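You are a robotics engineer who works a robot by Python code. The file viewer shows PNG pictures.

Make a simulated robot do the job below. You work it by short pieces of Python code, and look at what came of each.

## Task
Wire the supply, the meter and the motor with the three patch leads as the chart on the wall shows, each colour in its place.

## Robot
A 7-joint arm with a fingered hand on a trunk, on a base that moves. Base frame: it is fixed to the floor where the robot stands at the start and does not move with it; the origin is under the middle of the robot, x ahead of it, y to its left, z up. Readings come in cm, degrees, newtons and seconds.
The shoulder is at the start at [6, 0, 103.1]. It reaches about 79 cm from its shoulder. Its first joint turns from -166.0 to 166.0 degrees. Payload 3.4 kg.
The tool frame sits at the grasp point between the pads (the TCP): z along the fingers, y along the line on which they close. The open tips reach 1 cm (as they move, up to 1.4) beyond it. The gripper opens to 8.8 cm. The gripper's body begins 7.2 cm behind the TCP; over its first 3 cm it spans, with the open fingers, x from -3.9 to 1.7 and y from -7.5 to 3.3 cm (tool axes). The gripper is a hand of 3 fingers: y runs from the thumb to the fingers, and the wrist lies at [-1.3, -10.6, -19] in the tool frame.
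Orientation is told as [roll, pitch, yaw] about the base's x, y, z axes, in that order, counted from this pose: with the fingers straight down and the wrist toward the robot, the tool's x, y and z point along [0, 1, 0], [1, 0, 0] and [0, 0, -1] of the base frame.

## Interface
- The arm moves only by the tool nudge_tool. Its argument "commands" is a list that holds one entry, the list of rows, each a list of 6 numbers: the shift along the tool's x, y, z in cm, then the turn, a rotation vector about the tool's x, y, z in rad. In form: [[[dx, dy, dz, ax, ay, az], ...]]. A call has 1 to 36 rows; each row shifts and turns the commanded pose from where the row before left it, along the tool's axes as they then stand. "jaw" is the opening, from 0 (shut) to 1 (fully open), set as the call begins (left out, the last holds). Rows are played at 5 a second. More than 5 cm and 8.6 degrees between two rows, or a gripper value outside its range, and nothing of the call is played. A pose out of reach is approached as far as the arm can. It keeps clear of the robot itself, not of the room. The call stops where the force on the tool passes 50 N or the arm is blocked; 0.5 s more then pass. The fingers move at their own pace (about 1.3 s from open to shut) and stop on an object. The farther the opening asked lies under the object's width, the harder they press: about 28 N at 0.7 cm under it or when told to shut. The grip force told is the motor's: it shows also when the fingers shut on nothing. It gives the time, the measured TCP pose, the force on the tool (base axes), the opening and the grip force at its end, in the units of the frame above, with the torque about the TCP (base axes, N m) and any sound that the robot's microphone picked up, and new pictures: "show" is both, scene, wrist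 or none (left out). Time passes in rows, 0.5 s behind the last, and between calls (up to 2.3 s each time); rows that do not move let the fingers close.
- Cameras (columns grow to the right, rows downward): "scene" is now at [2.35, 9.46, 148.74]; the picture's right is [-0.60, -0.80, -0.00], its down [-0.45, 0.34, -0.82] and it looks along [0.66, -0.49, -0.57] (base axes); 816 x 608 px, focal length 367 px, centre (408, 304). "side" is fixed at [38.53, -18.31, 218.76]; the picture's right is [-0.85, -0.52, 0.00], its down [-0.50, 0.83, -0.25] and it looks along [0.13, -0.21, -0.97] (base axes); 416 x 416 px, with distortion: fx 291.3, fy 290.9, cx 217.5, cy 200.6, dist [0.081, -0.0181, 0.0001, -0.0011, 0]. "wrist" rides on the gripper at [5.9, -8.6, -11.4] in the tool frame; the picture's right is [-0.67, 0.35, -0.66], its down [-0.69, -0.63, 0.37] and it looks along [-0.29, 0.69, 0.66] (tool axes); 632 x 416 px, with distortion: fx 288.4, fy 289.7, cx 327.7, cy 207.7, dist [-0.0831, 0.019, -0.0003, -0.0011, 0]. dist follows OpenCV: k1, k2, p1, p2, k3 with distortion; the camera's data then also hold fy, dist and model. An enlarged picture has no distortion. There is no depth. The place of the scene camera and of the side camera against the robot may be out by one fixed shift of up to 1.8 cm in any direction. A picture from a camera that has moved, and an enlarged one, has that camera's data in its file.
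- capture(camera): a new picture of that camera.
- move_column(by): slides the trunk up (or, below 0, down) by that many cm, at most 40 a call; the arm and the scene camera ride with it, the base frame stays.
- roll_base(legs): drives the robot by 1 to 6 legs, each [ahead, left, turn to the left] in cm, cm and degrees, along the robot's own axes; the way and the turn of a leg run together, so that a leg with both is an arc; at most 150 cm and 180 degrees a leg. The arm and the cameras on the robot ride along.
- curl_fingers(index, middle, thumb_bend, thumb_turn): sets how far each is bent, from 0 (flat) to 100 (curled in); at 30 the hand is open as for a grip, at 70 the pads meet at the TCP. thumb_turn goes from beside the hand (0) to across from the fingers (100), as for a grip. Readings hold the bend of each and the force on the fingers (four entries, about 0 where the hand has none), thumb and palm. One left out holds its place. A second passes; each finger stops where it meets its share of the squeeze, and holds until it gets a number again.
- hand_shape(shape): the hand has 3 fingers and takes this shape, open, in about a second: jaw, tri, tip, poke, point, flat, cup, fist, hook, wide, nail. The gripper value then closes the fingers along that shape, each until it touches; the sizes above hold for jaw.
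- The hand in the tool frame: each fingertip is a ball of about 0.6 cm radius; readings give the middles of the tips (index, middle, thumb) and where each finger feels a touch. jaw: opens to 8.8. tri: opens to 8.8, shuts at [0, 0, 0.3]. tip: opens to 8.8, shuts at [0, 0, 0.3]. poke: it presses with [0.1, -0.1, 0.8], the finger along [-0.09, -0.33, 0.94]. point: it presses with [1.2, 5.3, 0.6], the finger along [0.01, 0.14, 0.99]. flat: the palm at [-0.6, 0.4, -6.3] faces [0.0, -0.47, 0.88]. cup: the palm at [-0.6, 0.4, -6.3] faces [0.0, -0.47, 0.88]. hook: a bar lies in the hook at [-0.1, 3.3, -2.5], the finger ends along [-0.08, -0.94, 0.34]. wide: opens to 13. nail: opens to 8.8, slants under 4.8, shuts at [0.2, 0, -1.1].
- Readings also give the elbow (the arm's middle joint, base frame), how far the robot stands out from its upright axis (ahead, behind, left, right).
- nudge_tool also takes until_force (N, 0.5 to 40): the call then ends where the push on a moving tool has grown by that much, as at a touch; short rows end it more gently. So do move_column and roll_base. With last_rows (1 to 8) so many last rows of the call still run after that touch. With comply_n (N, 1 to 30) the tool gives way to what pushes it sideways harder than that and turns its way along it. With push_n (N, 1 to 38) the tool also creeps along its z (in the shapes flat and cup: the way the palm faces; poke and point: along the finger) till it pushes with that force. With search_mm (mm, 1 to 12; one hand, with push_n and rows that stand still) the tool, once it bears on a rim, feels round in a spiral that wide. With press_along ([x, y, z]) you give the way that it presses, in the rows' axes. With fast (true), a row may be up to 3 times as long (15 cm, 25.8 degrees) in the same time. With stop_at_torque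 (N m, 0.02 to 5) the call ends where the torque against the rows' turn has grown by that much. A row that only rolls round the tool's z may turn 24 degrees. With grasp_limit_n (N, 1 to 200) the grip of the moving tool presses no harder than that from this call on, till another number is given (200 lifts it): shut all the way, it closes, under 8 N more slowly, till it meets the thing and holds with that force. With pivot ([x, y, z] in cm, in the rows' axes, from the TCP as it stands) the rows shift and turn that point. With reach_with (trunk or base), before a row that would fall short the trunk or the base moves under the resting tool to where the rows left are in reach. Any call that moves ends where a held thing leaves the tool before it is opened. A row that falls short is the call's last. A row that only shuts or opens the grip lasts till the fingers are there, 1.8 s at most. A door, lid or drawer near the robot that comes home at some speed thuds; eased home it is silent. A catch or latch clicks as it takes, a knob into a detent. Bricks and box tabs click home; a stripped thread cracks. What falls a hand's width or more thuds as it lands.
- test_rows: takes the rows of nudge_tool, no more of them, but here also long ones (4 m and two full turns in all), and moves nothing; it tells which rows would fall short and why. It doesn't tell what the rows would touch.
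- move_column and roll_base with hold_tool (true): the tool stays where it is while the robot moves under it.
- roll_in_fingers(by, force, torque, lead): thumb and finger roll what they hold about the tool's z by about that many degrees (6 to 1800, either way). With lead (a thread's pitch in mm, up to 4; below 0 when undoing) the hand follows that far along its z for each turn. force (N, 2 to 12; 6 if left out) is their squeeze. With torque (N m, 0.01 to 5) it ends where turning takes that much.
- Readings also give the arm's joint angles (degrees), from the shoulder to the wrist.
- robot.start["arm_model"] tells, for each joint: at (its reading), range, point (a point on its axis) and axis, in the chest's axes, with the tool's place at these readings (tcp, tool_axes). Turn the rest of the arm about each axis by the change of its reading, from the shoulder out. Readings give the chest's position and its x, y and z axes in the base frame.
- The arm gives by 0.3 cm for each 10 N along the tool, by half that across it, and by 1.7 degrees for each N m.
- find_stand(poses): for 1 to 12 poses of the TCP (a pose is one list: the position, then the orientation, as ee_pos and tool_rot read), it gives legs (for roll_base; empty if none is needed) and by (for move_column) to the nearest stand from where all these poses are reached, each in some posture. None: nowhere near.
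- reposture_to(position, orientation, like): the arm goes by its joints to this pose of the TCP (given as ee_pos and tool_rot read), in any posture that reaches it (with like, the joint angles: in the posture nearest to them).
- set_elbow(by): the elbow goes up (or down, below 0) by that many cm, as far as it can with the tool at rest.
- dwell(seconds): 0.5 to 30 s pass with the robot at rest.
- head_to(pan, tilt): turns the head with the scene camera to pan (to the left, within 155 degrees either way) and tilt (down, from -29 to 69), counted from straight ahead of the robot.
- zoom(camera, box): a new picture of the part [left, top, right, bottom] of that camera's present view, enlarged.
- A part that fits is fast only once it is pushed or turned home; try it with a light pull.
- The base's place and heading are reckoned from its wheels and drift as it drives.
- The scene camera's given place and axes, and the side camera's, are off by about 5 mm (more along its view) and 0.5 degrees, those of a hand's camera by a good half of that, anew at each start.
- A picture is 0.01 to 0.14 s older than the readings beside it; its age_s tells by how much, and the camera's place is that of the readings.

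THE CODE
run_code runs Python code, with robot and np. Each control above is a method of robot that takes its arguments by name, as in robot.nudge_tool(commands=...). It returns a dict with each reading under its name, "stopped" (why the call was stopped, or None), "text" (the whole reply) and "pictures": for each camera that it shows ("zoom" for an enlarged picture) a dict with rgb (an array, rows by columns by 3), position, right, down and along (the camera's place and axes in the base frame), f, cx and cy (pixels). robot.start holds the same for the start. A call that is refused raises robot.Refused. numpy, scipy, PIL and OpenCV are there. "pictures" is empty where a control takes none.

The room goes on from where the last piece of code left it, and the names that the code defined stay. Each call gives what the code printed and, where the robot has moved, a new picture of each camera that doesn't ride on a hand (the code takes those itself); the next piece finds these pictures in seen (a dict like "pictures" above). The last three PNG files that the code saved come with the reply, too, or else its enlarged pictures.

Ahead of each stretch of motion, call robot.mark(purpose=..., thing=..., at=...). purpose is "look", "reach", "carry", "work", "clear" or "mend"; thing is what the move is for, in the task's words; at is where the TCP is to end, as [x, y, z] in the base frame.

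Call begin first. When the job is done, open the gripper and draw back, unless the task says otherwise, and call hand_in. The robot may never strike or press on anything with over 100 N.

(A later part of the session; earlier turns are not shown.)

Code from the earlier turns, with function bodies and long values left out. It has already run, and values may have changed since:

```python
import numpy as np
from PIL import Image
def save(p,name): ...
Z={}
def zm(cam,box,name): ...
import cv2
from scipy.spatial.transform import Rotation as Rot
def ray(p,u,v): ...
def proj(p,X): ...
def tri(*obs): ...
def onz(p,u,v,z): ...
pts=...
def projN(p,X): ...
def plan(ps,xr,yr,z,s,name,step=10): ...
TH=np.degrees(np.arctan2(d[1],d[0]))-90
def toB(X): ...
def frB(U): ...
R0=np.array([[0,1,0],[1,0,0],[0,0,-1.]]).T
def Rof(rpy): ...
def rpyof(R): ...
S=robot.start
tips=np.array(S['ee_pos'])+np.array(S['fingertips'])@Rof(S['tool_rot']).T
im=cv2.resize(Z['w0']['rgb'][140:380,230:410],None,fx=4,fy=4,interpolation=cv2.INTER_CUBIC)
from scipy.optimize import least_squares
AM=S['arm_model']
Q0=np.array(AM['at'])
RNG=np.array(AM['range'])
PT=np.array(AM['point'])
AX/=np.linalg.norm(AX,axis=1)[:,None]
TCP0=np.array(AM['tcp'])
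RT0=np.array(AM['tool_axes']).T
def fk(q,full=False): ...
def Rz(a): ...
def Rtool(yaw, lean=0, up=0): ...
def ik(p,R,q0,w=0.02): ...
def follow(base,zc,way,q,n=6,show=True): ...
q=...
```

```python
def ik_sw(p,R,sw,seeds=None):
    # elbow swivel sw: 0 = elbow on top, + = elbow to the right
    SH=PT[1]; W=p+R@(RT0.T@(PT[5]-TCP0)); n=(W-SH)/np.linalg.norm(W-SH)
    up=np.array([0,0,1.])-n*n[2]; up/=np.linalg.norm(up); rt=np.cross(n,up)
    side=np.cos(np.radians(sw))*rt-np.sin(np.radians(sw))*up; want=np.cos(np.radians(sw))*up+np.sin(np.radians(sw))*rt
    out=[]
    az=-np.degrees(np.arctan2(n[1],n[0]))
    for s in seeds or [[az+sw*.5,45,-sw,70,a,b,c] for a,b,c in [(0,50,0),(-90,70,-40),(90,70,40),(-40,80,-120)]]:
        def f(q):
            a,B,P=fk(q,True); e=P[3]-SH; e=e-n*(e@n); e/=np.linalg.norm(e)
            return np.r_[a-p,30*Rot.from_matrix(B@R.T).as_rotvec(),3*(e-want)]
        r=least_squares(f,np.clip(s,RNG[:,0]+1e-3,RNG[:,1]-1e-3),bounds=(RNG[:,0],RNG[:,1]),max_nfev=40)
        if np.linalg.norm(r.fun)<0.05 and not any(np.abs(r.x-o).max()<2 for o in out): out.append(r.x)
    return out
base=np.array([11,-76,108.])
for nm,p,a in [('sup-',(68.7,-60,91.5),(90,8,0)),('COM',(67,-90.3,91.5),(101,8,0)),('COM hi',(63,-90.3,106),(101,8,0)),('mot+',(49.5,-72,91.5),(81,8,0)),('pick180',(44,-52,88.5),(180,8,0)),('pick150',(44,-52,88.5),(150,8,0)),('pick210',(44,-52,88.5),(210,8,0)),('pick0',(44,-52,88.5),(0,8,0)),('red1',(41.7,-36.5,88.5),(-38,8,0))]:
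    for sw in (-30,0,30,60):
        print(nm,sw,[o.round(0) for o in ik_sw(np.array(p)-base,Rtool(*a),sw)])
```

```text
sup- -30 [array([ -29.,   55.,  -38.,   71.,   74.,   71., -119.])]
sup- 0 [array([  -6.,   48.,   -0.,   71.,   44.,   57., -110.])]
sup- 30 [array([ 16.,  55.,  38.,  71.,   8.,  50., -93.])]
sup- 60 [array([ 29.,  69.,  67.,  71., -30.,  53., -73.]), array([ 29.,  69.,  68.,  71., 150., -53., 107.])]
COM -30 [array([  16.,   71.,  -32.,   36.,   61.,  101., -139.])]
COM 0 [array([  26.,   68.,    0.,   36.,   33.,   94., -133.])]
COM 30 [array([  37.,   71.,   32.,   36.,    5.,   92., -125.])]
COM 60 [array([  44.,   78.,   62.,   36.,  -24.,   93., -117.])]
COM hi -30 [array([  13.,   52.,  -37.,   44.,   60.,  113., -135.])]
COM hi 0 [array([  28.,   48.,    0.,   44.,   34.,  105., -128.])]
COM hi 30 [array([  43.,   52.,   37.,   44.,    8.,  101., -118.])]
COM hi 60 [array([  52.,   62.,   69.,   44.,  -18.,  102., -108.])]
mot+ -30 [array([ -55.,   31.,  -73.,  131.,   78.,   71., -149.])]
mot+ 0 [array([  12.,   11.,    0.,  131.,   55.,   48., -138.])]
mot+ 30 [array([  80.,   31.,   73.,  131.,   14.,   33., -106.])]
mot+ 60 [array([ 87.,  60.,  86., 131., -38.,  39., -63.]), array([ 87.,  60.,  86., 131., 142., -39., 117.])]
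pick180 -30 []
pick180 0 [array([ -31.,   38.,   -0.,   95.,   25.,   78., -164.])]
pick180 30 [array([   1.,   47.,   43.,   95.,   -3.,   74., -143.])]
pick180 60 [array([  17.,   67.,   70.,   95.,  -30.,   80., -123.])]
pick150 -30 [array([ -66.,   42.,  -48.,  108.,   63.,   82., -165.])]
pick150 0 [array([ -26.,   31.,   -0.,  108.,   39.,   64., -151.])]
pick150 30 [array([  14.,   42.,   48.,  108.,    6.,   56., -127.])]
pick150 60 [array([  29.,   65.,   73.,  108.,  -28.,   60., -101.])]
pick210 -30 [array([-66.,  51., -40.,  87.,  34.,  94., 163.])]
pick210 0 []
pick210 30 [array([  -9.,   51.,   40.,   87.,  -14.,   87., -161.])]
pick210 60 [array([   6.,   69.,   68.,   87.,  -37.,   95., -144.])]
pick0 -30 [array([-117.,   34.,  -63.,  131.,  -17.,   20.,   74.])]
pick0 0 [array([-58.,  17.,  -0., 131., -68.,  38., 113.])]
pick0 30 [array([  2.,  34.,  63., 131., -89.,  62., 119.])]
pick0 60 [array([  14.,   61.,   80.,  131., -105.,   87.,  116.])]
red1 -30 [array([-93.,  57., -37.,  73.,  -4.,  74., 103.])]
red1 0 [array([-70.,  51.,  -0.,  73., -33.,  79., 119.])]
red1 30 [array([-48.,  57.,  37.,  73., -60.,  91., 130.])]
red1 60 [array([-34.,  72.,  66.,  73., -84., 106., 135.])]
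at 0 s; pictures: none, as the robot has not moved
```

```python
LOG=[]
last=S
def upd(r,show=True):
    global last
    last=r; LOG.append(r)
    if show: st(r)
    return r
def RB(): return Rz(TH)
def poseB(r=None):
    r=r or last
    return toB(r['ee_pos']), RB().T@Rof(r['tool_rot'])
def angB(R):
    x=R[:,0]; lean=np.degrees(np.arcsin(-x[2]*-1)); yaw=np.degrees(np.arctan2(x[1],x[0]))-90
    return yaw
def baseB(r=None):
    r=r or last; c=toB(r['chest position']); a=np.array(r['chest axes'])[0]
    return c,np.degrees(np.arctan2(a[1],a[0]))-TH
def st(r):
    p,R=poseB(r)
    print('t',r['t'],'stop',r['stopped'],'| B',p,'xaxis',R[:,0],'zaxis',R[:,2],'| F(B)',toB(r['force']),'gap',r['finger_gap'],'gf',r['grasp_force'])
    print('   q',r['joint angles'],'elb',toB(r['elbow']),'chest',*baseB(r))
def leg_to(u,v,h):
    c,h0=baseB(); th=np.radians(h-h0)
    d=Rz(-h0)[:2,:2]@(np.array([u,v])-c[:2])
    if abs(th)>1e-4:
        M=np.array([[np.sin(th)/th,-(1-np.cos(th))/th],[(1-np.cos(th))/th,np.sin(th)/th]]); d=np.linalg.solve(M,d)
    return [float(d[0]),float(d[1]),float(h-h0)]
print(leg_to(11,-8,0))
robot.mark(purpose='reach',thing='yellow lead, near plug',at=[float(a) for a in frB([79.2,-5,88.8])])
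r=upd(robot.move_column(by=8.0))
r=upd(robot.roll_base(legs=[leg_to(11,-8,0)])); print(r['text'])
r=upd(robot.head_to(pan=2,tilt=42))
print({k:v for k,v in r['pictures']['scene'].items() if k!='rgb'})
```

```text
[9.459297782890378, -9.876530424306097, -20.30074919610702]
t 1.6 stop None | B [ 27.12 -29.78 113.83] xaxis [-0.35  0.94  0.  ] zaxis [ 0.  0. -1.] | F(B) [0.68 0.47 0.8 ] gap 8.78 gf 0.1
   q [-24.7, -33.0, -94.7, 93.2, 2.7, 72.4, -74.8] elb [ -2.37 -10.46 132.64] chest [ -0.05   0.02 111.03] 20.30074919610702
t 3.5 stop None | B [ 25.85 -45.67 113.96] xaxis [0.01 1.   0.  ] zaxis [ 0.  0. -1.] | F(B) [-0.24 -0.51  0.3 ] gap 8.78 gf 0.1
   q [-24.7, -33.0, -94.7, 93.1, 2.7, 72.4, -74.8] elb [  5.12 -17.44 132.65] chest [ 10.8   -8.13 111.12] -0.30358066769808545
t: 3.5
ee_pos: [8.4, -51.8, 113.96]
tool_rot: [0.0, 0.0, -20.6]
force: [-0.4, -0.4, 0.3]
wrist_torque: [0.0, 0.02, -0.03]
finger_gap: 8.78
grasp_force: 0.1
shape: jaw
bend: [30.0, 30.0, 30.0, 97.0]
finger forces: [0.1, 0.0, 0.0, 0.0, 0.0, 0.0]
fingertips: [[0.48, 4.86, 0.21], [-0.89, 4.91, 0.3], [-0.01, -4.96, 0.06]]
joint angles: [-24.7, -33.0, -94.7, 93.1, 2.7, 72.4, -74.8]
elbow: [-1.25, -18.13, 132.65]
trunk travel left (down, up): [-58.4, 0.6]
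robot x, y, heading: [7.63, -11.36, -20.5]
stands out: [26.8, 27.5, 26.5, 43.0]
chest position: [7.31, -11.37, 111.12]
chest axes: [[0.936, -0.3519, 0.001], [0.3519, 0.936, 0.0002], [-0.001, 0.0002, 1.0]]
head pan, tilt: [-36.6, 34.5]
t 4.9 stop None | B [ 25.83 -45.64 113.97] xaxis [0.01 1.   0.  ] zaxis [ 0.  0. -1.] | F(B) [-0.05 -0.44  0.2 ] gap 8.78 gf 0.0
   q [-24.7, -33.0, -94.7, 93.1, 2.7, 72.4, -74.8] elb [  5.12 -17.44 132.65] chest [ 10.77  -8.11 111.12] -0.2854742836906503
{'position': array([ 16.67,   2.31, 155.35]), 'right': array([-0.32, -0.95,  0.  ]), 'down': array([-0.63,  0.21, -0.74]), 'along': array([ 0.7 , -0.24, -0.67]), 'f': 367.1, 'cx': 408.0, 'cy': 304.0, 'age_s': 0.044}
at 5 s; pictures: scene, side
```

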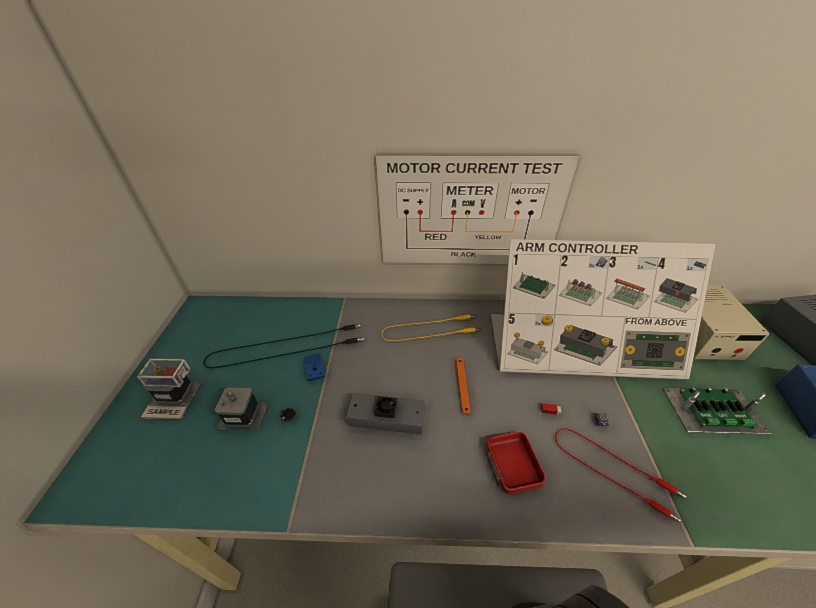

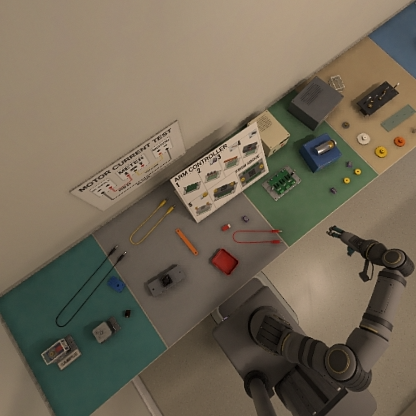

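```python
zm('scene',[375,280,511,381],'y_sc2')
zm('scene',[680,280,816,381],'dev_sc2')
zm('scene',[548,420,700,533],'red_sc2')
Z['full2']=seen['scene']
```

```text
at 5 s; pictures: y_sc2.png, dev_sc2.png, red_sc2.png
```

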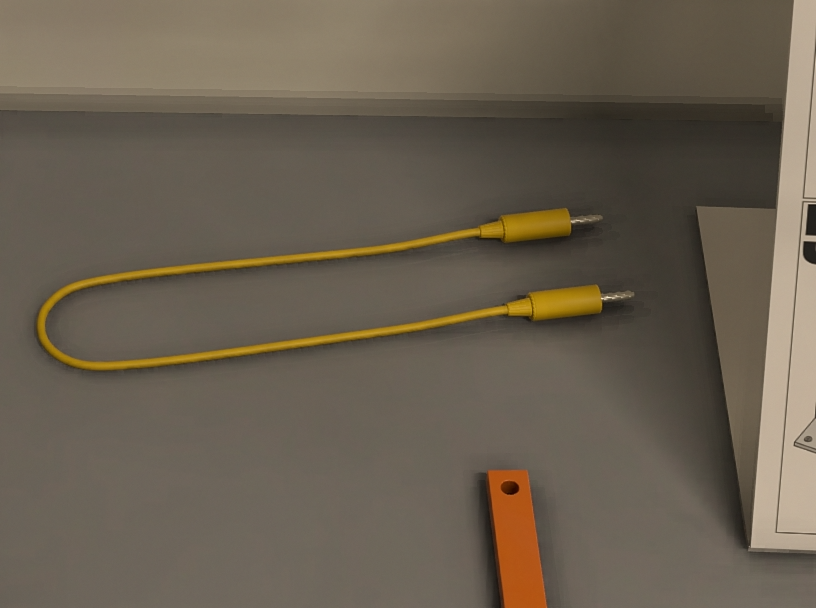

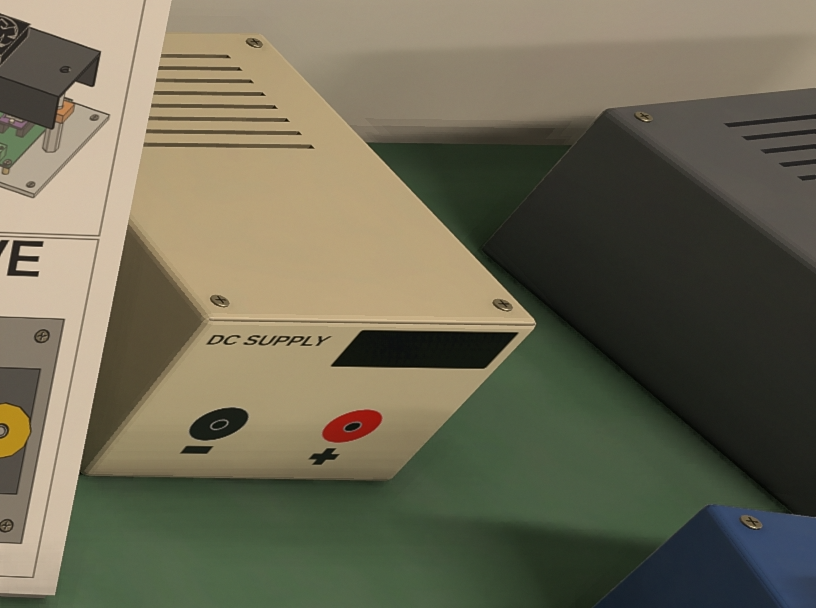

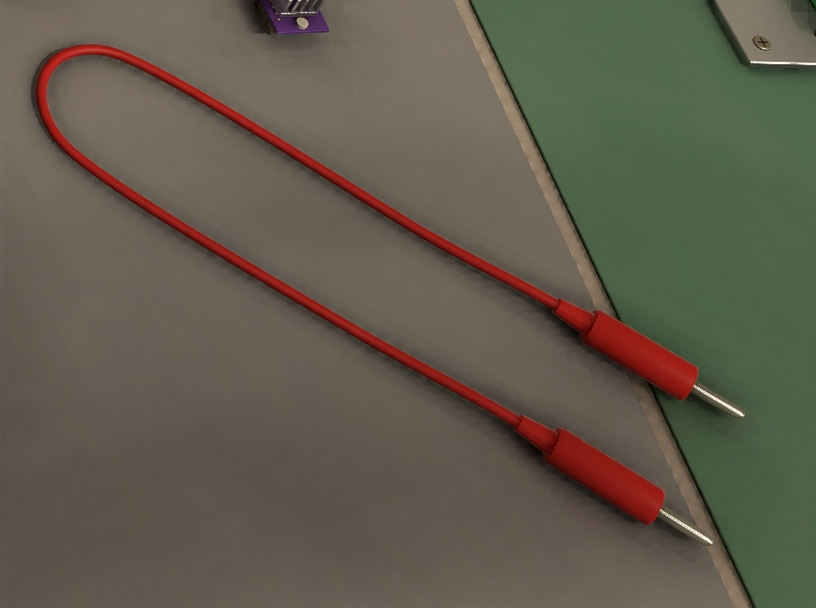

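```python
from scipy.interpolate import CubicSpline, PchipInterpolator
from scipy.spatial.transform import RotationSpline
for n,px in [('tip',(635,294)),('front',(600,299)),('back',(530,307))]: print(n,toB(onz('y_sc2',*px,88.6)))
def angs(R):
    # inverse of Rtool -> yaw,lean,up
    M=R0.T@R   # = Rz_tool(-yaw) Rx(-up) Ry(-lean)
    a=Rot.from_matrix(M).as_euler('ZXY',degrees=True)
    return np.array([-a[0],-a[2],-a[1]])
print(angs(Rtool(100,7,30)))
def mkpath(way,step=4.0,astep=7.5,ease=True,start=None):
    p0,Rs=start or poseB(); a0=angs(Rs)
    a0[0]+=360*np.round((way[0][1][0]-a0[0])/360)
    P=np.array([p0]+[w[0] for w in way],float); A=np.array([a0]+[w[1] for w in way],float)
    d=np.maximum(np.maximum(np.linalg.norm(np.diff(P,axis=0),axis=1)/step,np.linalg.norm(np.diff(A,axis=0),axis=1)/astep),1e-3)
    s=np.r_[0,np.cumsum(d)]; fp=PchipInterpolator(s,P); fa=PchipInterpolator(s,A)
    ss=np.linspace(0,s[-1],400); PP=fp(ss); RR=Rot.from_matrix([Rtool(*a) for a in fa(ss)])
    c=np.r_[0,np.cumsum(np.maximum(np.maximum(np.linalg.norm(np.diff(PP,axis=0),axis=1)/step,np.degrees((RR[:-1].inv()*RR[1:]).magnitude())/astep),1e-9))]
    L=c[-1]
    if ease:
        n=int(np.ceil(L))+2; w=np.minimum(1,np.minimum(np.arange(n)+1,n-np.arange(n))/3)
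    else:
        n=max(1,int(np.ceil(L))); w=np.ones(n)
    t=np.interp(np.cumsum(w)/w.sum()*L,c,ss)
    return [(p0,Rs)]+[(fp(x),Rtool(*fa(x))) for x in t]
def rows_of(path):
    return [[float(x) for x in np.r_[R0_.T@(p1-p0),Rot.from_matrix(R0_.T@R1).as_rotvec()]] for (p0,R0_),(p1,R1) in zip(path[:-1],path[1:])]
def test(way,**k):
    rows=rows_of(mkpath(way,**k)); print(len(rows),'rows')
    if len(rows)>36: rows=rows_of(mkpath(way,step=8,astep=15,ease=False))
    print(robot.test_rows(commands=[rows])['text'])
def go(way,step=4.0,astep=7.5,ease=True,**k):
    rows=rows_of(mkpath(way,step,astep,ease)); assert len(rows)<=36,len(rows)
    r=upd(robot.nudge_tool(commands=[rows],**k))
    print('   rows',len(rows),'target',np.array(way[-1][0],float),'ang',angs(poseB()[1]))
    return r
def mark(purpose,thing,p): robot.mark(purpose=purpose,thing=thing,at=[round(float(a),1) for a in frB(p)])
W1=[((42,-22,113),(-3,2,0)),((62,-4,108),(-8,6,0)),((78.3,-4.9,96),(-9,7,0))]
test(W1)
for p,R in mkpath(W1): print(p,angs(R))
```

```text
tip [80.03 -8.63 88.6 ]
front [79.69 -7.13 88.6 ]
back [79.15 -4.15 88.6 ]
[100.   7.  30.]
22 rows
every row is in reach
fingertips at the last pose, as now bent (base frame): [[76.3, -33.8, 95.7], [75.7, -35.1, 95.8], [67.5, -29.4, 95.9]]
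[ 25.83 -45.64 113.97] [-0.3 -0.  -0. ]
[ 26.44 -44.51 113.97] [-0.36  0.04 -0.  ]
[ 27.68 -42.25 113.95] [-0.51  0.14 -0.  ]
[ 29.64 -38.92 113.89] [-0.78  0.33 -0.  ]
[ 31.69 -35.66 113.79] [-1.1   0.56 -0.  ]
[ 33.85 -32.45 113.66] [-1.47  0.84 -0.  ]
[ 36.1  -29.32 113.5 ] [-1.87  1.14 -0.  ]
[ 38.45 -26.26 113.31] [-2.31  1.48 -0.  ]
[ 40.9  -23.28 113.1 ] [-2.79  1.84 -0.  ]
[ 43.4  -20.35 112.85] [-3.3   2.23 -0.  ]
[ 45.81 -17.35 112.5 ] [-3.94  2.72 -0.  ]
[ 48.22 -14.36 112.05] [-4.65  3.28 -0.  ]
[ 50.69 -11.45 111.5 ] [-5.41  3.87 -0.  ]
[ 53.31  -8.7  110.82] [-6.19  4.49 -0.  ]
[ 56.18  -6.26 109.98] [-6.95  5.11 -0.  ]
[ 59.43  -4.48 108.92] [-7.64  5.68 -0.  ]
[ 63.    -4.   107.59] [-8.1   6.09 -0.  ]
[ 66.39  -4.02 105.76] [-8.41  6.39 -0.  ]
[ 69.55  -4.1  103.54] [-8.66  6.63 -0.  ]
[ 72.55  -4.26 101.12] [-8.85  6.82 -0.  ]
[75.46 -4.52 98.58] [-8.96  6.94 -0.  ]
[77.36 -4.76 96.86] [-9.    6.99 -0.  ]
[78.3 -4.9 96. ] [-9.  7. -0.]
at 5 s; pictures: scene, side
```

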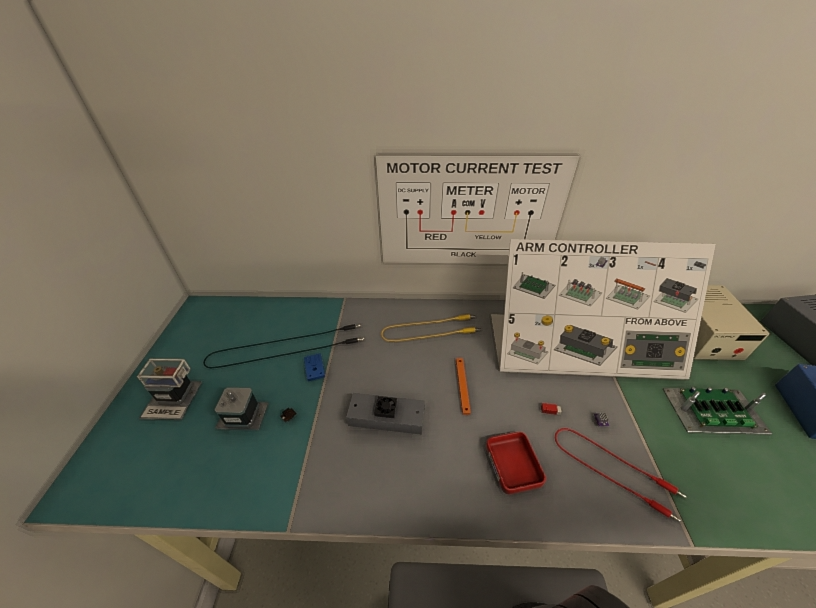

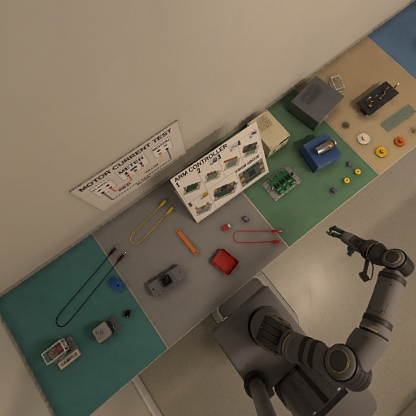

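```python
W1=[((42,-22,113),(3,2,0)),((62,-3.5,108),(9,6,0)),((77,-4.2,99),(11,7,0))]
mark('reach','yellow lead, near plug',(79.3,-5.2,88.8))
r=go(W1,jaw=0.30,show='wrist',until_force=None) if False else go(W1,jaw=0.30,show='wrist')
print(r['fingertips'],r['bend'])
def wsave(r,name,box=(200,150,440,390),k=4):
    p=r['pictures']['wrist']; Z[name]=p; p['pose']=(np.array(r['ee_pos']),Rof(r['tool_rot'])); save(p,name+'.png')
wsave(r,'w1')
zm('wrist',[215,190,425,400],'w1z')
```

```text
t 10.2 stop None | B [77.25 -4.3  98.82] xaxis [-0.19  0.97 -0.12] zaxis [ 0.02 -0.12 -0.99] | F(B) [ 0.17 -0.47  0.  ] gap 2.49 gf 0.1
   q [3.3, 42.9, 10.8, 72.7, -15.8, 28.0, 0.2] elb [ 37.31  -8.88 127.75] chest [ 11.02  -8.14 111.04] -0.2854742836906503
   rows 21 target [77.  -4.2 99. ] ang [11.   6.9 -0.1]
[[0.44, 1.94, 0.28], [-0.86, 1.88, 0.21], [0.03, -1.96, 0.35]] [58.0, 58.0, 59.0, 100.0]
at 10 s; pictures: scene, side, w1.png, w1z.png
```

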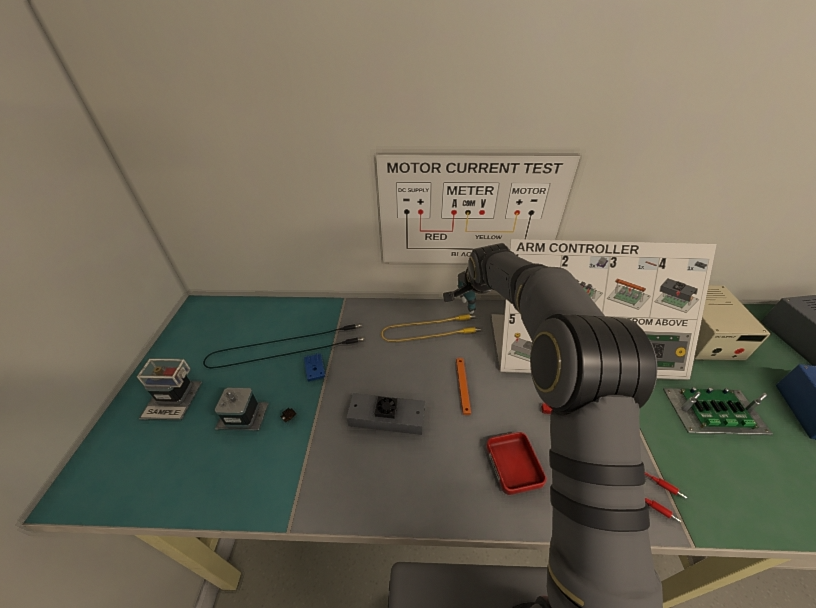

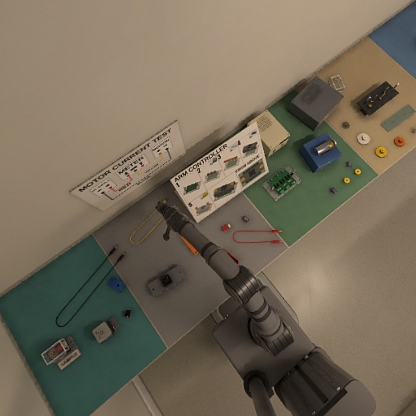

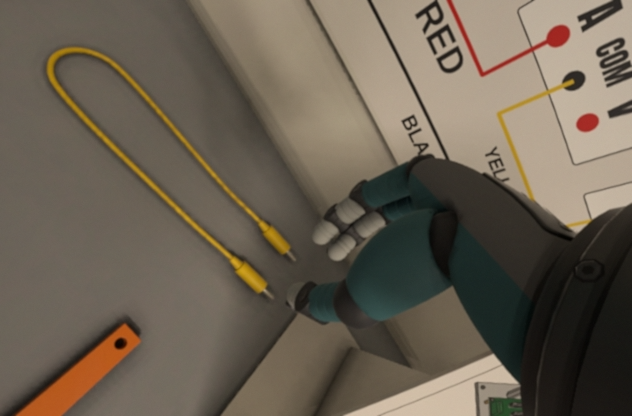

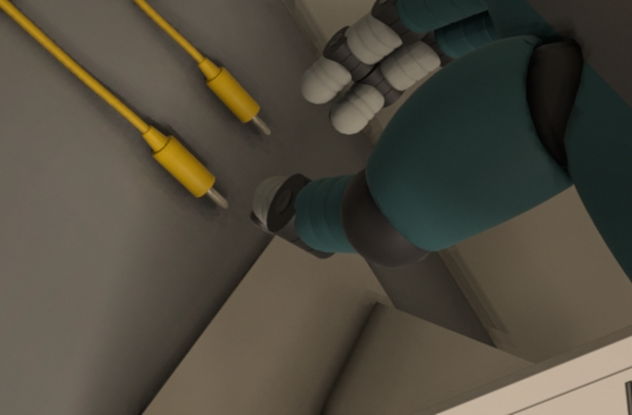

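```python
def tipsW(r=None):
    r=r or last
    return np.array(r['ee_pos'])+np.array(r['fingertips'])@Rof(r['tool_rot']).T
for t in tipsW(): print('tip px',proj(Z['w1z'],t))
for z in (87.8,88.3,88.8):
    print(z,[toB(onz('w1z',*px,z)) for px in [(163,147),(205,186),(227,207)]], [toB(onz('w1z',*px,z)) for px in [(216,77),(251,112),(270,134)]])
for a,b in [((635,294),(227,207)),((530,307),(163,147)),((603,217),(270,134))]:
    X,e=tri(('y_sc2',*a),('w1z',*b)); print(toB(X),e)
X,e=tri(('y_sc2',510,488),('w1',120.5,343.5)); print(toB(X),e)
zm('wrist',[225,205,365,325],'w1zz')
zm('scene',[420,265,520,340],'a_sc')
for t in tipsW(): print('tip px',proj(Z['w1zz'],t),proj(Z['a_sc'],t))
```

```text
tip px [319.44  77.09]
tip px [348.43 105.33]
tip px [274.1  191.36]
87.8 [array([79.6 , -4.63, 87.8 ]), array([80.12, -7.33, 87.8 ]), array([80.4 , -8.86, 87.8 ])] [array([84.11, -3.86, 87.8 ]), array([84.69, -6.47, 87.8 ]), array([84.91, -8.08, 87.8 ])]
88.3 [array([79.31, -4.5 , 88.3 ]), array([79.83, -7.14, 88.3 ]), array([80.1 , -8.63, 88.3 ])] [array([83.73, -3.74, 88.3 ]), array([84.29, -6.29, 88.3 ]), array([84.51, -7.87, 88.3 ])]
88.8 [array([79.03, -4.37, 88.8 ]), array([79.53, -6.94, 88.8 ]), array([79.79, -8.4 , 88.8 ])] [array([83.34, -3.62, 88.8 ]), array([83.89, -6.11, 88.8 ]), array([84.1 , -7.65, 88.8 ])]
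[79.99 -8.58 88.57] [0.07, 0.07]
[78.93 -4.22 88.89] [0.12, 0.12]
[83.81 -7.54 89.31] [0.12, 0.12]
[70.04 -2.82 87.92] [0.14, 0.14]
tip px [409.42  86.75] [371.26 298.64]
tip px [461.23 137.23] [415.92 289.29]
tip px [328.38 290.98] [424.7  389.71]
at 10 s; pictures: w1zz.png, a_sc.png
```

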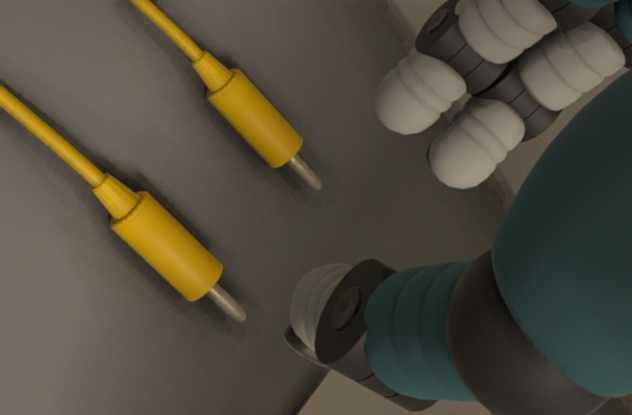

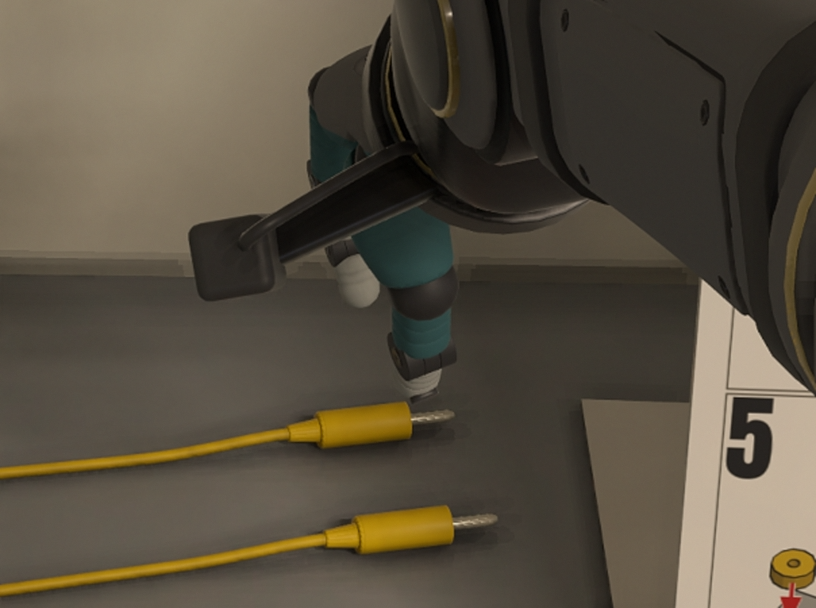

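```python
def fixw(p):
    p=dict(p); p['position']=p['position']-0.20*p['down']+0.03*p['right']
    Rr=Rot.from_rotvec(p['right']*np.radians(0.28)).as_matrix()
    for k in ('right','down','along'): p[k]=Rr@p[k]
    return p
for t in tipsW(): print('tip px',proj(fixw(Z['w1zz']),t))
def fixs(p,a=0.33,b=0.38):
    p=dict(p); p['position']=p['position']+a*p['right']+b*p['down']; return p
for z in (87.6,88.1,88.6):
    print(z,[toB(onz(fixw(Z['w1zz']),*px,z)) for px in [(128,213),(204,279),(245,320)]],[toB(onz(fixs(Z['y_sc2']),*px,z)) for px in [(530,307),(600,299),(635,294)]])
print(tri((fixs(Z['y_sc2']),510,488),(fixw(Z['w1']),120.5,343.5)))
```

```text
tip px [407.66 103.25]
tip px [459.53 153.6 ]
tip px [326.16 309.97]
87.6 [array([79.89, -4.46, 87.6 ]), array([80.51, -7.14, 87.6 ]), array([80.77, -8.78, 87.6 ])] [array([79.59, -4.61, 87.6 ]), array([80.15, -7.63, 87.6 ]), array([80.49, -9.15, 87.6 ])]
88.1 [array([79.61, -4.33, 88.1 ]), array([80.21, -6.95, 88.1 ]), array([80.47, -8.55, 88.1 ])] [array([79.11, -4.52, 88.1 ]), array([79.66, -7.51, 88.1 ]), array([80.  , -9.02, 88.1 ])]
88.6 [array([79.32, -4.2 , 88.6 ]), array([79.91, -6.75, 88.6 ]), array([80.17, -8.32, 88.6 ])] [array([78.63, -4.43, 88.6 ]), array([79.18, -7.4 , 88.6 ]), array([79.51, -8.9 , 88.6 ])]
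(array([ 64.95, -27.28,  86.86]), [0.08, 0.08])
at 10 s; pictures: none, as the robot has not moved
```

```python
r=go([((80.0,-5.3,91.8),(11.5,7,0))],step=3,show='wrist')
wsave(r,'w2')
zm('wrist',[225,205,365,325],'w2zz')
zm('scene',[420,275,520,350],'a_sc')
for t in tipsW(): print('tip px',proj(fixw(Z['w2zz']),t),proj(Z['a_sc'],t))
```

```text
t 11.7 stop None | B [79.98 -5.44 91.88] xaxis [-0.2   0.97 -0.12] zaxis [ 0.03 -0.12 -0.99] | F(B) [ 0.23 -0.34 -1.2 ] gap 2.49 gf 0.1
   q [3.7, 56.2, 10.4, 63.0, -16.3, 24.1, -2.1] elb [ 40.64  -9.13 123.03] chest [ 11.03  -8.14 111.04] -0.2854742836906503
   rows 5 target [80.  -5.3 91.8] ang [11.4  6.9  0.3]
tip px [402.09 111.17] [376.16 326.4 ]
tip px [454.15 161.79] [417.55 317.63]
tip px [318.35 320.5 ] [426.52 414.59]
at 12 s; pictures: scene, side, w2.png, w2zz.png, a_sc.png
```

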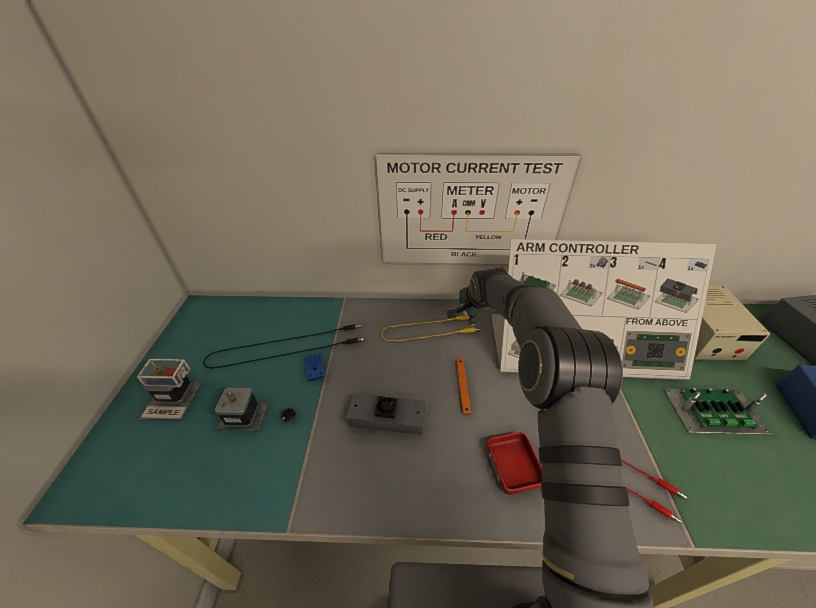

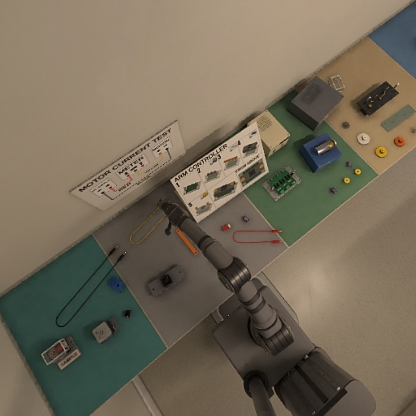

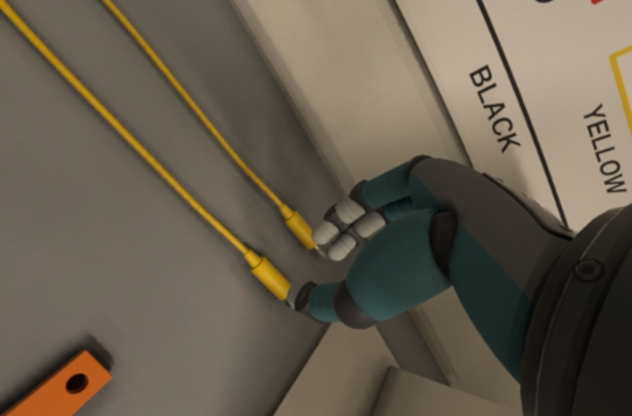

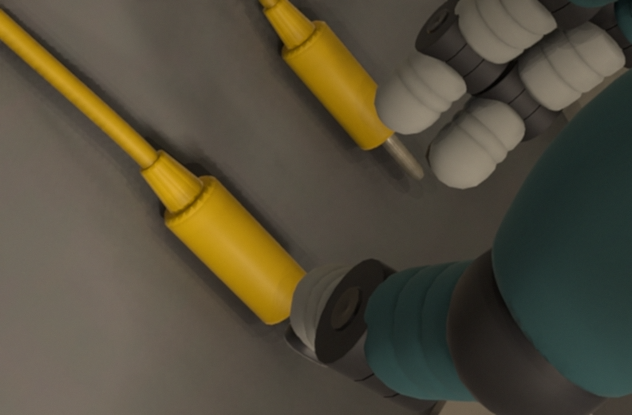

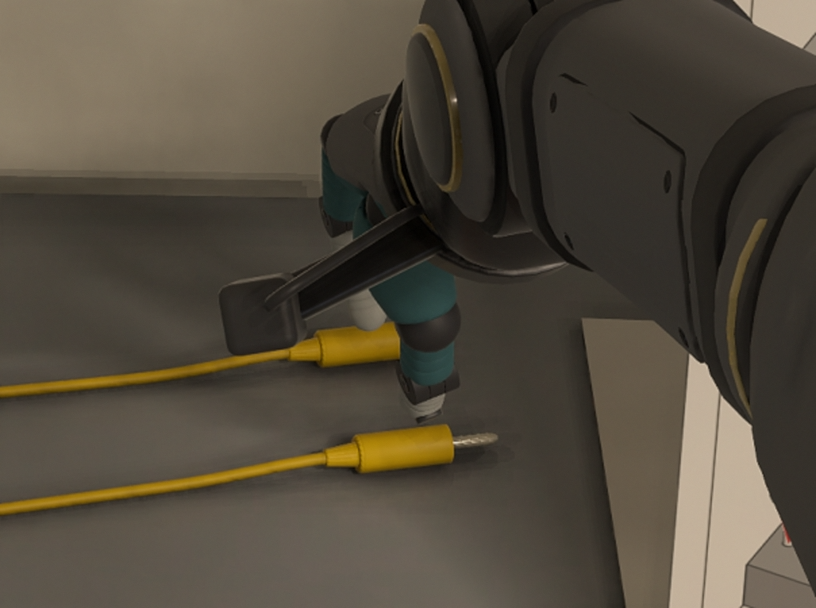

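```python
np.set_printoptions(precision=3,suppress=True,linewidth=170)
def camR(p): return np.array([p['right'],p['down'],p['along']]).T
Z['w0']['pose']=(np.array(S['ee_pos']),Rof(S['tool_rot']))
for n in ('w0','w1','w2'):
    p=Z[n]; t,R=p['pose']; print(n,R.T@(p['position']-t),Rot.from_matrix(R.T@camR(p)).as_rotvec(degrees=True),p['position'],t)
print(Z['w2zz']['position'],Z['w2zz']['f'])
for r in LOG[-2:]:
    c=np.array(r['chest position']); A=np.array(r['chest axes']).T; a,B=fk(np.array(r['joint angles'])); print('fk',c+A@a,r['ee_pos'])
for nm,a,b in [('back',(128,213),(191,203)),('relief',(101,183),(150,160)),('y1 tip',(320,188),(422,177)),('y1back',(224,85),(304,43))]:
    X,e=tri((fixw(Z['w1zz']),*a),(fixw(Z['w2zz']),*b)); print(nm,toB(X),e)
X,e=tri((fixw(Z['w1']),120.5,343.5),(fixw(Z['w2']),77,383)); print(toB(X),e)
```

```text
w0 [  5.86   -8.38  -11.575] [-41.625  46.9   130.884] [  6.5  -31.51 117.39] [ 14.9  -37.37 105.83]
w1 [  5.927  -8.738 -11.51 ] [-41.675  46.825 130.887] [ 63.53 -22.26 109.55] [ 70.96 -30.84  98.82]
w2 [  5.94   -8.545 -11.572] [-41.716  46.607 130.772] [ 65.76 -24.32 102.61] [ 73.13 -32.85  91.88]
[ 65.76 -24.32 102.61] 979.1
fk [ 70.991 -30.802  98.778] [70.96, -30.84, 98.82]
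fk [ 73.2   -32.835  91.89 ] [73.13, -32.85, 91.88]
back [79.388 -4.178 88.522] [0.04, 0.04]
relief [79.579 -3.293 87.98 ] [0.06, 0.06]
y1 tip [85.534 -7.972 87.377] [0.04, 0.04]
y1back [84.831 -3.701 87.238] [0.0, 0.0]
[70.481 -3.104 86.008] [0.02, 0.02]
at 12 s; pictures: none, as the robot has not moved
```

```python
def plug_polys(p,F,d,L=2.95,r=0.6,Lp=1.6):
    # F front-face centre (base frame), d unit pin direction
    a=np.cross(d,[0,0,1.]); a/=np.linalg.norm(a); b=np.cross(d,a); th=np.linspace(0,2*np.pi,32,endpoint=False)
    circ=lambda c,rr: c+rr*(np.cos(th)[:,None]*a+np.sin(th)[:,None]*b)
    out=[]
    for s0,r0,s1,r1 in [(0,r,-L,r),(-L,0.40,-L-1.0,0.27),(0,0.2,Lp-0.1,0.18)]:
        X=np.r_[circ(F+s0*d,r0),circ(F+s1*d,r1)]; u,v=projN(p,X)
        out.append(cv2.convexHull(np.stack([u,v],1).astype('f'))[:,0])
    return out
def overlay(p,F,d,name,pts=(),**k):
    im=np.ascontiguousarray(np.clip(p['rgb']*1.4,0,255).astype(np.uint8))
    if F is not None:
        for q in plug_polys(p,F,d,**k): cv2.polylines(im,[(q*16).astype(np.int32)],True,(0,255,255),1,cv2.LINE_AA,4)
    for X in pts: cv2.drawMarker(im,tuple(int(round(x)) for x in proj(p,X)),(0,255,0),0,9,1)
    if name: Image.fromarray(im).save(name)
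    return im
def cmask(p,col):
    im=p['rgb'].astype(float); R,G,B=im[...,0],im[...,1],im[...,2]
    if col=='y': return np.clip(((R+G)/2-B)/(R+G+B+20)*3/0.9-0.25,0,1)>0.35
    if col=='r': return (R-np.maximum(G,B))/(R+20)>0.42
def edgepts(p,col,box):
    m=cmask(p,col).astype(np.uint8); cs,_=cv2.findContours(m,cv2.RETR_EXTERNAL,cv2.CHAIN_APPROX_NONE)
    c=np.concatenate([x[:,0] for x in cs if len(x)>60]).astype(float)
    k=(c[:,0]>box[0])&(c[:,0]<box[2])&(c[:,1]>box[1])&(c[:,1]<box[3]); return c[k]
def sdist(poly,P):
    e=np.roll(poly,-1,0)-poly; n=np.stack([e[:,1],-e[:,0]],1); n/=np.linalg.norm(n,axis=1)[:,None]+1e-9
    if ((poly.mean(0)-poly[0])@n[0])>0: n=-n
    return ((P[:,None]-poly[None])*n[None]).sum(-1).max(1)
def dirB(h,pitch=0): return frB([np.cos(np.radians(h))*np.cos(np.radians(pitch)),np.sin(np.radians(h))*np.cos(np.radians(pitch)),np.sin(np.radians(pitch))])
def pres(p,P,F,d,**k):
    pl=plug_polys(p,F,d,**k); return np.minimum(sdist(pl[0].astype(float),P),sdist(pl[1].astype(float),P))+0.5
obs=[(fixw(Z['w1zz']),edgepts(Z['w1zz'],'y',(100,182,230,310))),(fixw(Z['w2zz']),edgepts(Z['w2zz'],'y',(150,160,288,330))),(fixs(Z['y_sc2']),edgepts(Z['y_sc2'],'y',(510,280,610,325)))]
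def f(x):
    out=[]
    for i,(p,P) in enumerate(obs):
        F=frB(x[:3])+(x[6]*p['right']+x[7]*p['down'] if i==2 else 0)
        out.append(pres(p,P,F,dirB(x[3]),L=x[4],r=x[5]))
    return np.concatenate(out)
s=least_squares(f,[80.5,-7.2,87.4,-78,2.95,0.6,0,0],loss='soft_l1',f_scale=1.0,diff_step=1e-4,x_scale=[1,1,1,10,1,1,1,1]); x=s.x; print(x,np.median(np.abs(s.fun)))
Image.fromarray(np.vstack([overlay(obs[i][0],frB(x[:3]),dirB(x[3]),None,L=x[4],r=x[5]) for i in (0,1)])).save('a.png')
```

```text
[ 81.205  -7.636  86.526 -79.958   3.084   0.642   0.      0.   ] 1.550117675491033
at 12 s; pictures: a.png
```

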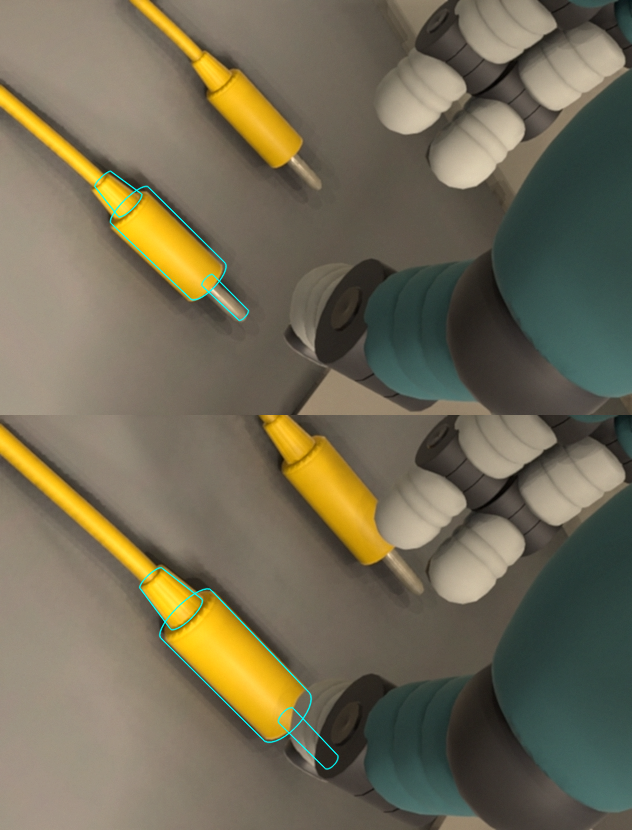

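```python
def plug_polys(p,F,d,L=3.0,r=0.6,Lp=1.6):
    a=np.cross(d,[0.01,0,1.]); a/=np.linalg.norm(a); b=np.cross(d,a); th=np.linspace(0,2*np.pi,32,endpoint=False)
    circ=lambda c,rr: c+rr*(np.cos(th)[:,None]*a+np.sin(th)[:,None]*b)
    out=[]
    for s0,r0,s1,r1 in [(0,r,-L,r),(-L,0.40,-L-1.0,0.26),(0,0.2,Lp-0.1,0.18)]:
        X=np.r_[circ(F+s0*d,r0),circ(F+s1*d,r1)]; u,v=projN(p,X); Q=np.stack([u,v],1)
        out.append(Q[cv2.convexHull(Q.astype('f'),returnPoints=False)[:,0]])
    return out
s=least_squares(f,[80.5,-7.2,87.4,-78,2.95,0.6,0.01,0.01],loss='soft_l1',f_scale=1.0,x_scale=[1,1,1,10,1,1,1,1]); x=s.x; print(x,np.median(np.abs(s.fun)))
Image.fromarray(np.vstack([overlay(obs[i][0],frB(x[:3]),dirB(x[3]),None,L=x[4],r=x[5]) for i in (0,1)])).save('a.png')
```

```text
[ 80.099  -6.951  88.244 -79.865   2.869   0.593   0.491   0.415] 0.7093734162380128
at 12 s; pictures: a.png
```

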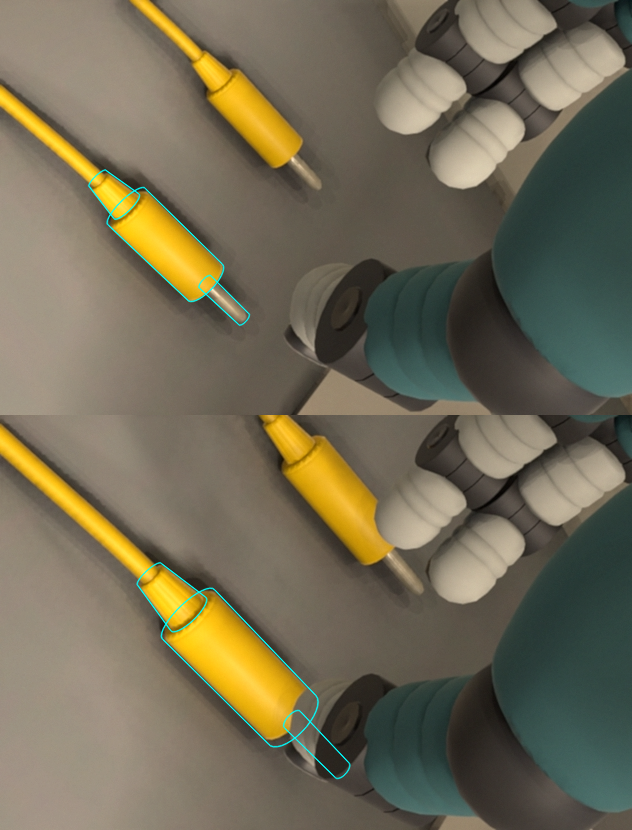

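```python
def fit1(p,P,x0,fixz=None,**k):
    def f(x):
        return pres(p,P,frB([x[0],x[1],x[2] if fixz is None else fixz]),dirB(x[3]),**k)
    s=least_squares(f,x0,loss='soft_l1',f_scale=1.0,x_scale=[1,1,1,10]); return s.x,np.median(np.abs(s.fun))
p,P=obs[2]
for z in (87,88):
    s=least_squares(lambda x:pres(p,P,frB([x[0],x[1],z]),dirB(x[2]),L=x[3],r=x[4]),[80,-7.5,-79,3,0.6],loss='soft_l1'); print(z,s.x,np.median(np.abs(s.fun)))
ims=[]
for i in (0,1):
    x,e=fit1(*obs[i],[80.5,-7.2,87.4,-79]); print(x,e); ims.append(overlay(obs[i][0],frB(x[:3]),dirB(x[3]),None))
    for q in obs[i][1].astype(int): ims[-1][q[1],q[0]]=(255,0,255)
Image.fromarray(np.vstack(ims)).save('a.png')
```

```text
87 [ 80.765  -7.667 -79.262   3.043   0.637] 0.3352557918865724
88 [ 79.791  -7.443 -79.323   2.981   0.628] 0.3338999987020983
[ 80.21   -7.059  88.021 -80.194] 0.7075792928028228
[ 80.476  -7.18   87.685 -79.857] 0.6768907393078081
at 12 s; pictures: a.png
```

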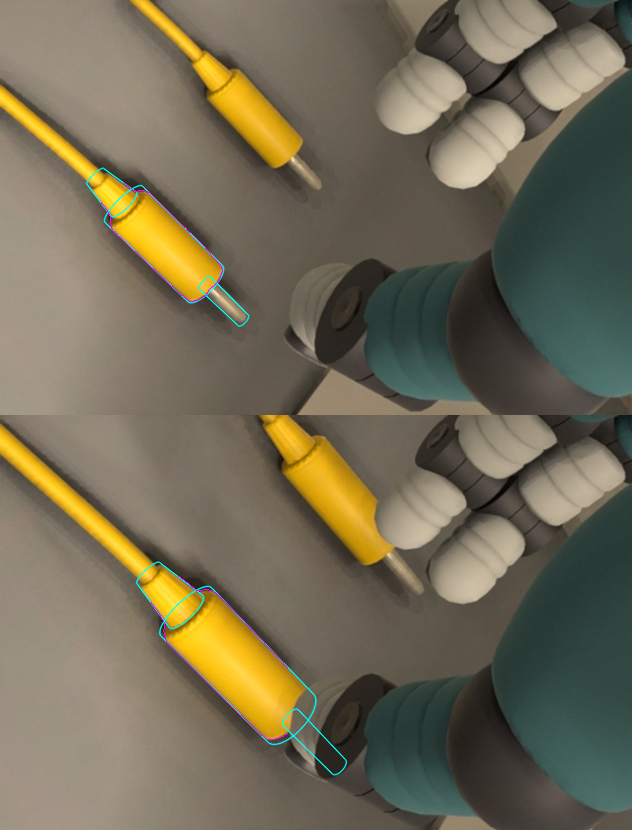

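```python
def camtool(p):
    # tool pose from the wrist camera's reported pose (less noisy)
    Rc=camR(p); Rt=Rc@RTC.T
    return p['position']-Rt@PTC, Rt
RTC=Rot.from_matrix([Z[n]['pose'][1].T@camR(Z[n]) for n in ('w0','w1','w2')]).mean().as_matrix()
PTC=np.mean([Z[n]['pose'][1].T@(Z[n]['position']-Z[n]['pose'][0]) for n in ('w0','w1','w2')],0); print(PTC)
p0,R_=poseB(); path=[(p0,R_)]+[(np.array(p),Rtool(10.5,7,0)) for p in [(80.2,-5.43,90.6),(80.35,-5.43,89.4),(80.35,-5.43,88.8)]+[(80.35,-5.43,z) for z in np.arange(88.55,86.2,-0.25)]]
r=upd(robot.nudge_tool(commands=[rows_of(path)],until_force=2.5,show='wrist'))
wsave(r,'w3'); print(toB(camtool(Z['w3'])[0]),r['finger forces'],r['fingertips'],toB(tipsW()[0]),toB(tipsW()[1]),toB(tipsW()[2]))
zm('wrist',[255,205,395,325],'w3zz')
zm('scene',[425,285,525,360],'a_sc')
```

```text
[  5.909  -8.554 -11.552]
t 15.2 stop stopped in row 12: the force on the tool changed by as much as was asked; the commanded pose now lies on the row's line, as far along as the tool got | B [80.209 -5.237 87.27 ] xaxis [-0.18   0.976 -0.122] zaxis [ 0.019 -0.12  -0.993] | F(B) [ 1.215 -0.403  2.6  ] gap 2.47 gf 0.0
   q [2.0, 63.0, 8.2, 59.4, -16.6, 21.2, -0.2] elb [ 41.566  -8.486 119.97 ] chest [ 11.02   -8.143 111.04 ] -0.2854742836906503
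[80.382 -5.356 87.213] [1.5, 0.0, 0.0, 0.0, 0.0, 0.0] [[0.44, 1.94, 0.28], [-0.86, 1.88, 0.21], [0.03, -1.96, 0.35]] [82.043 -4.491 86.932] [82.217 -5.762 87.16 ] [78.283 -5.604 86.926]
at 15 s; pictures: scene, side, w3.png, w3zz.png, a_sc.png
```

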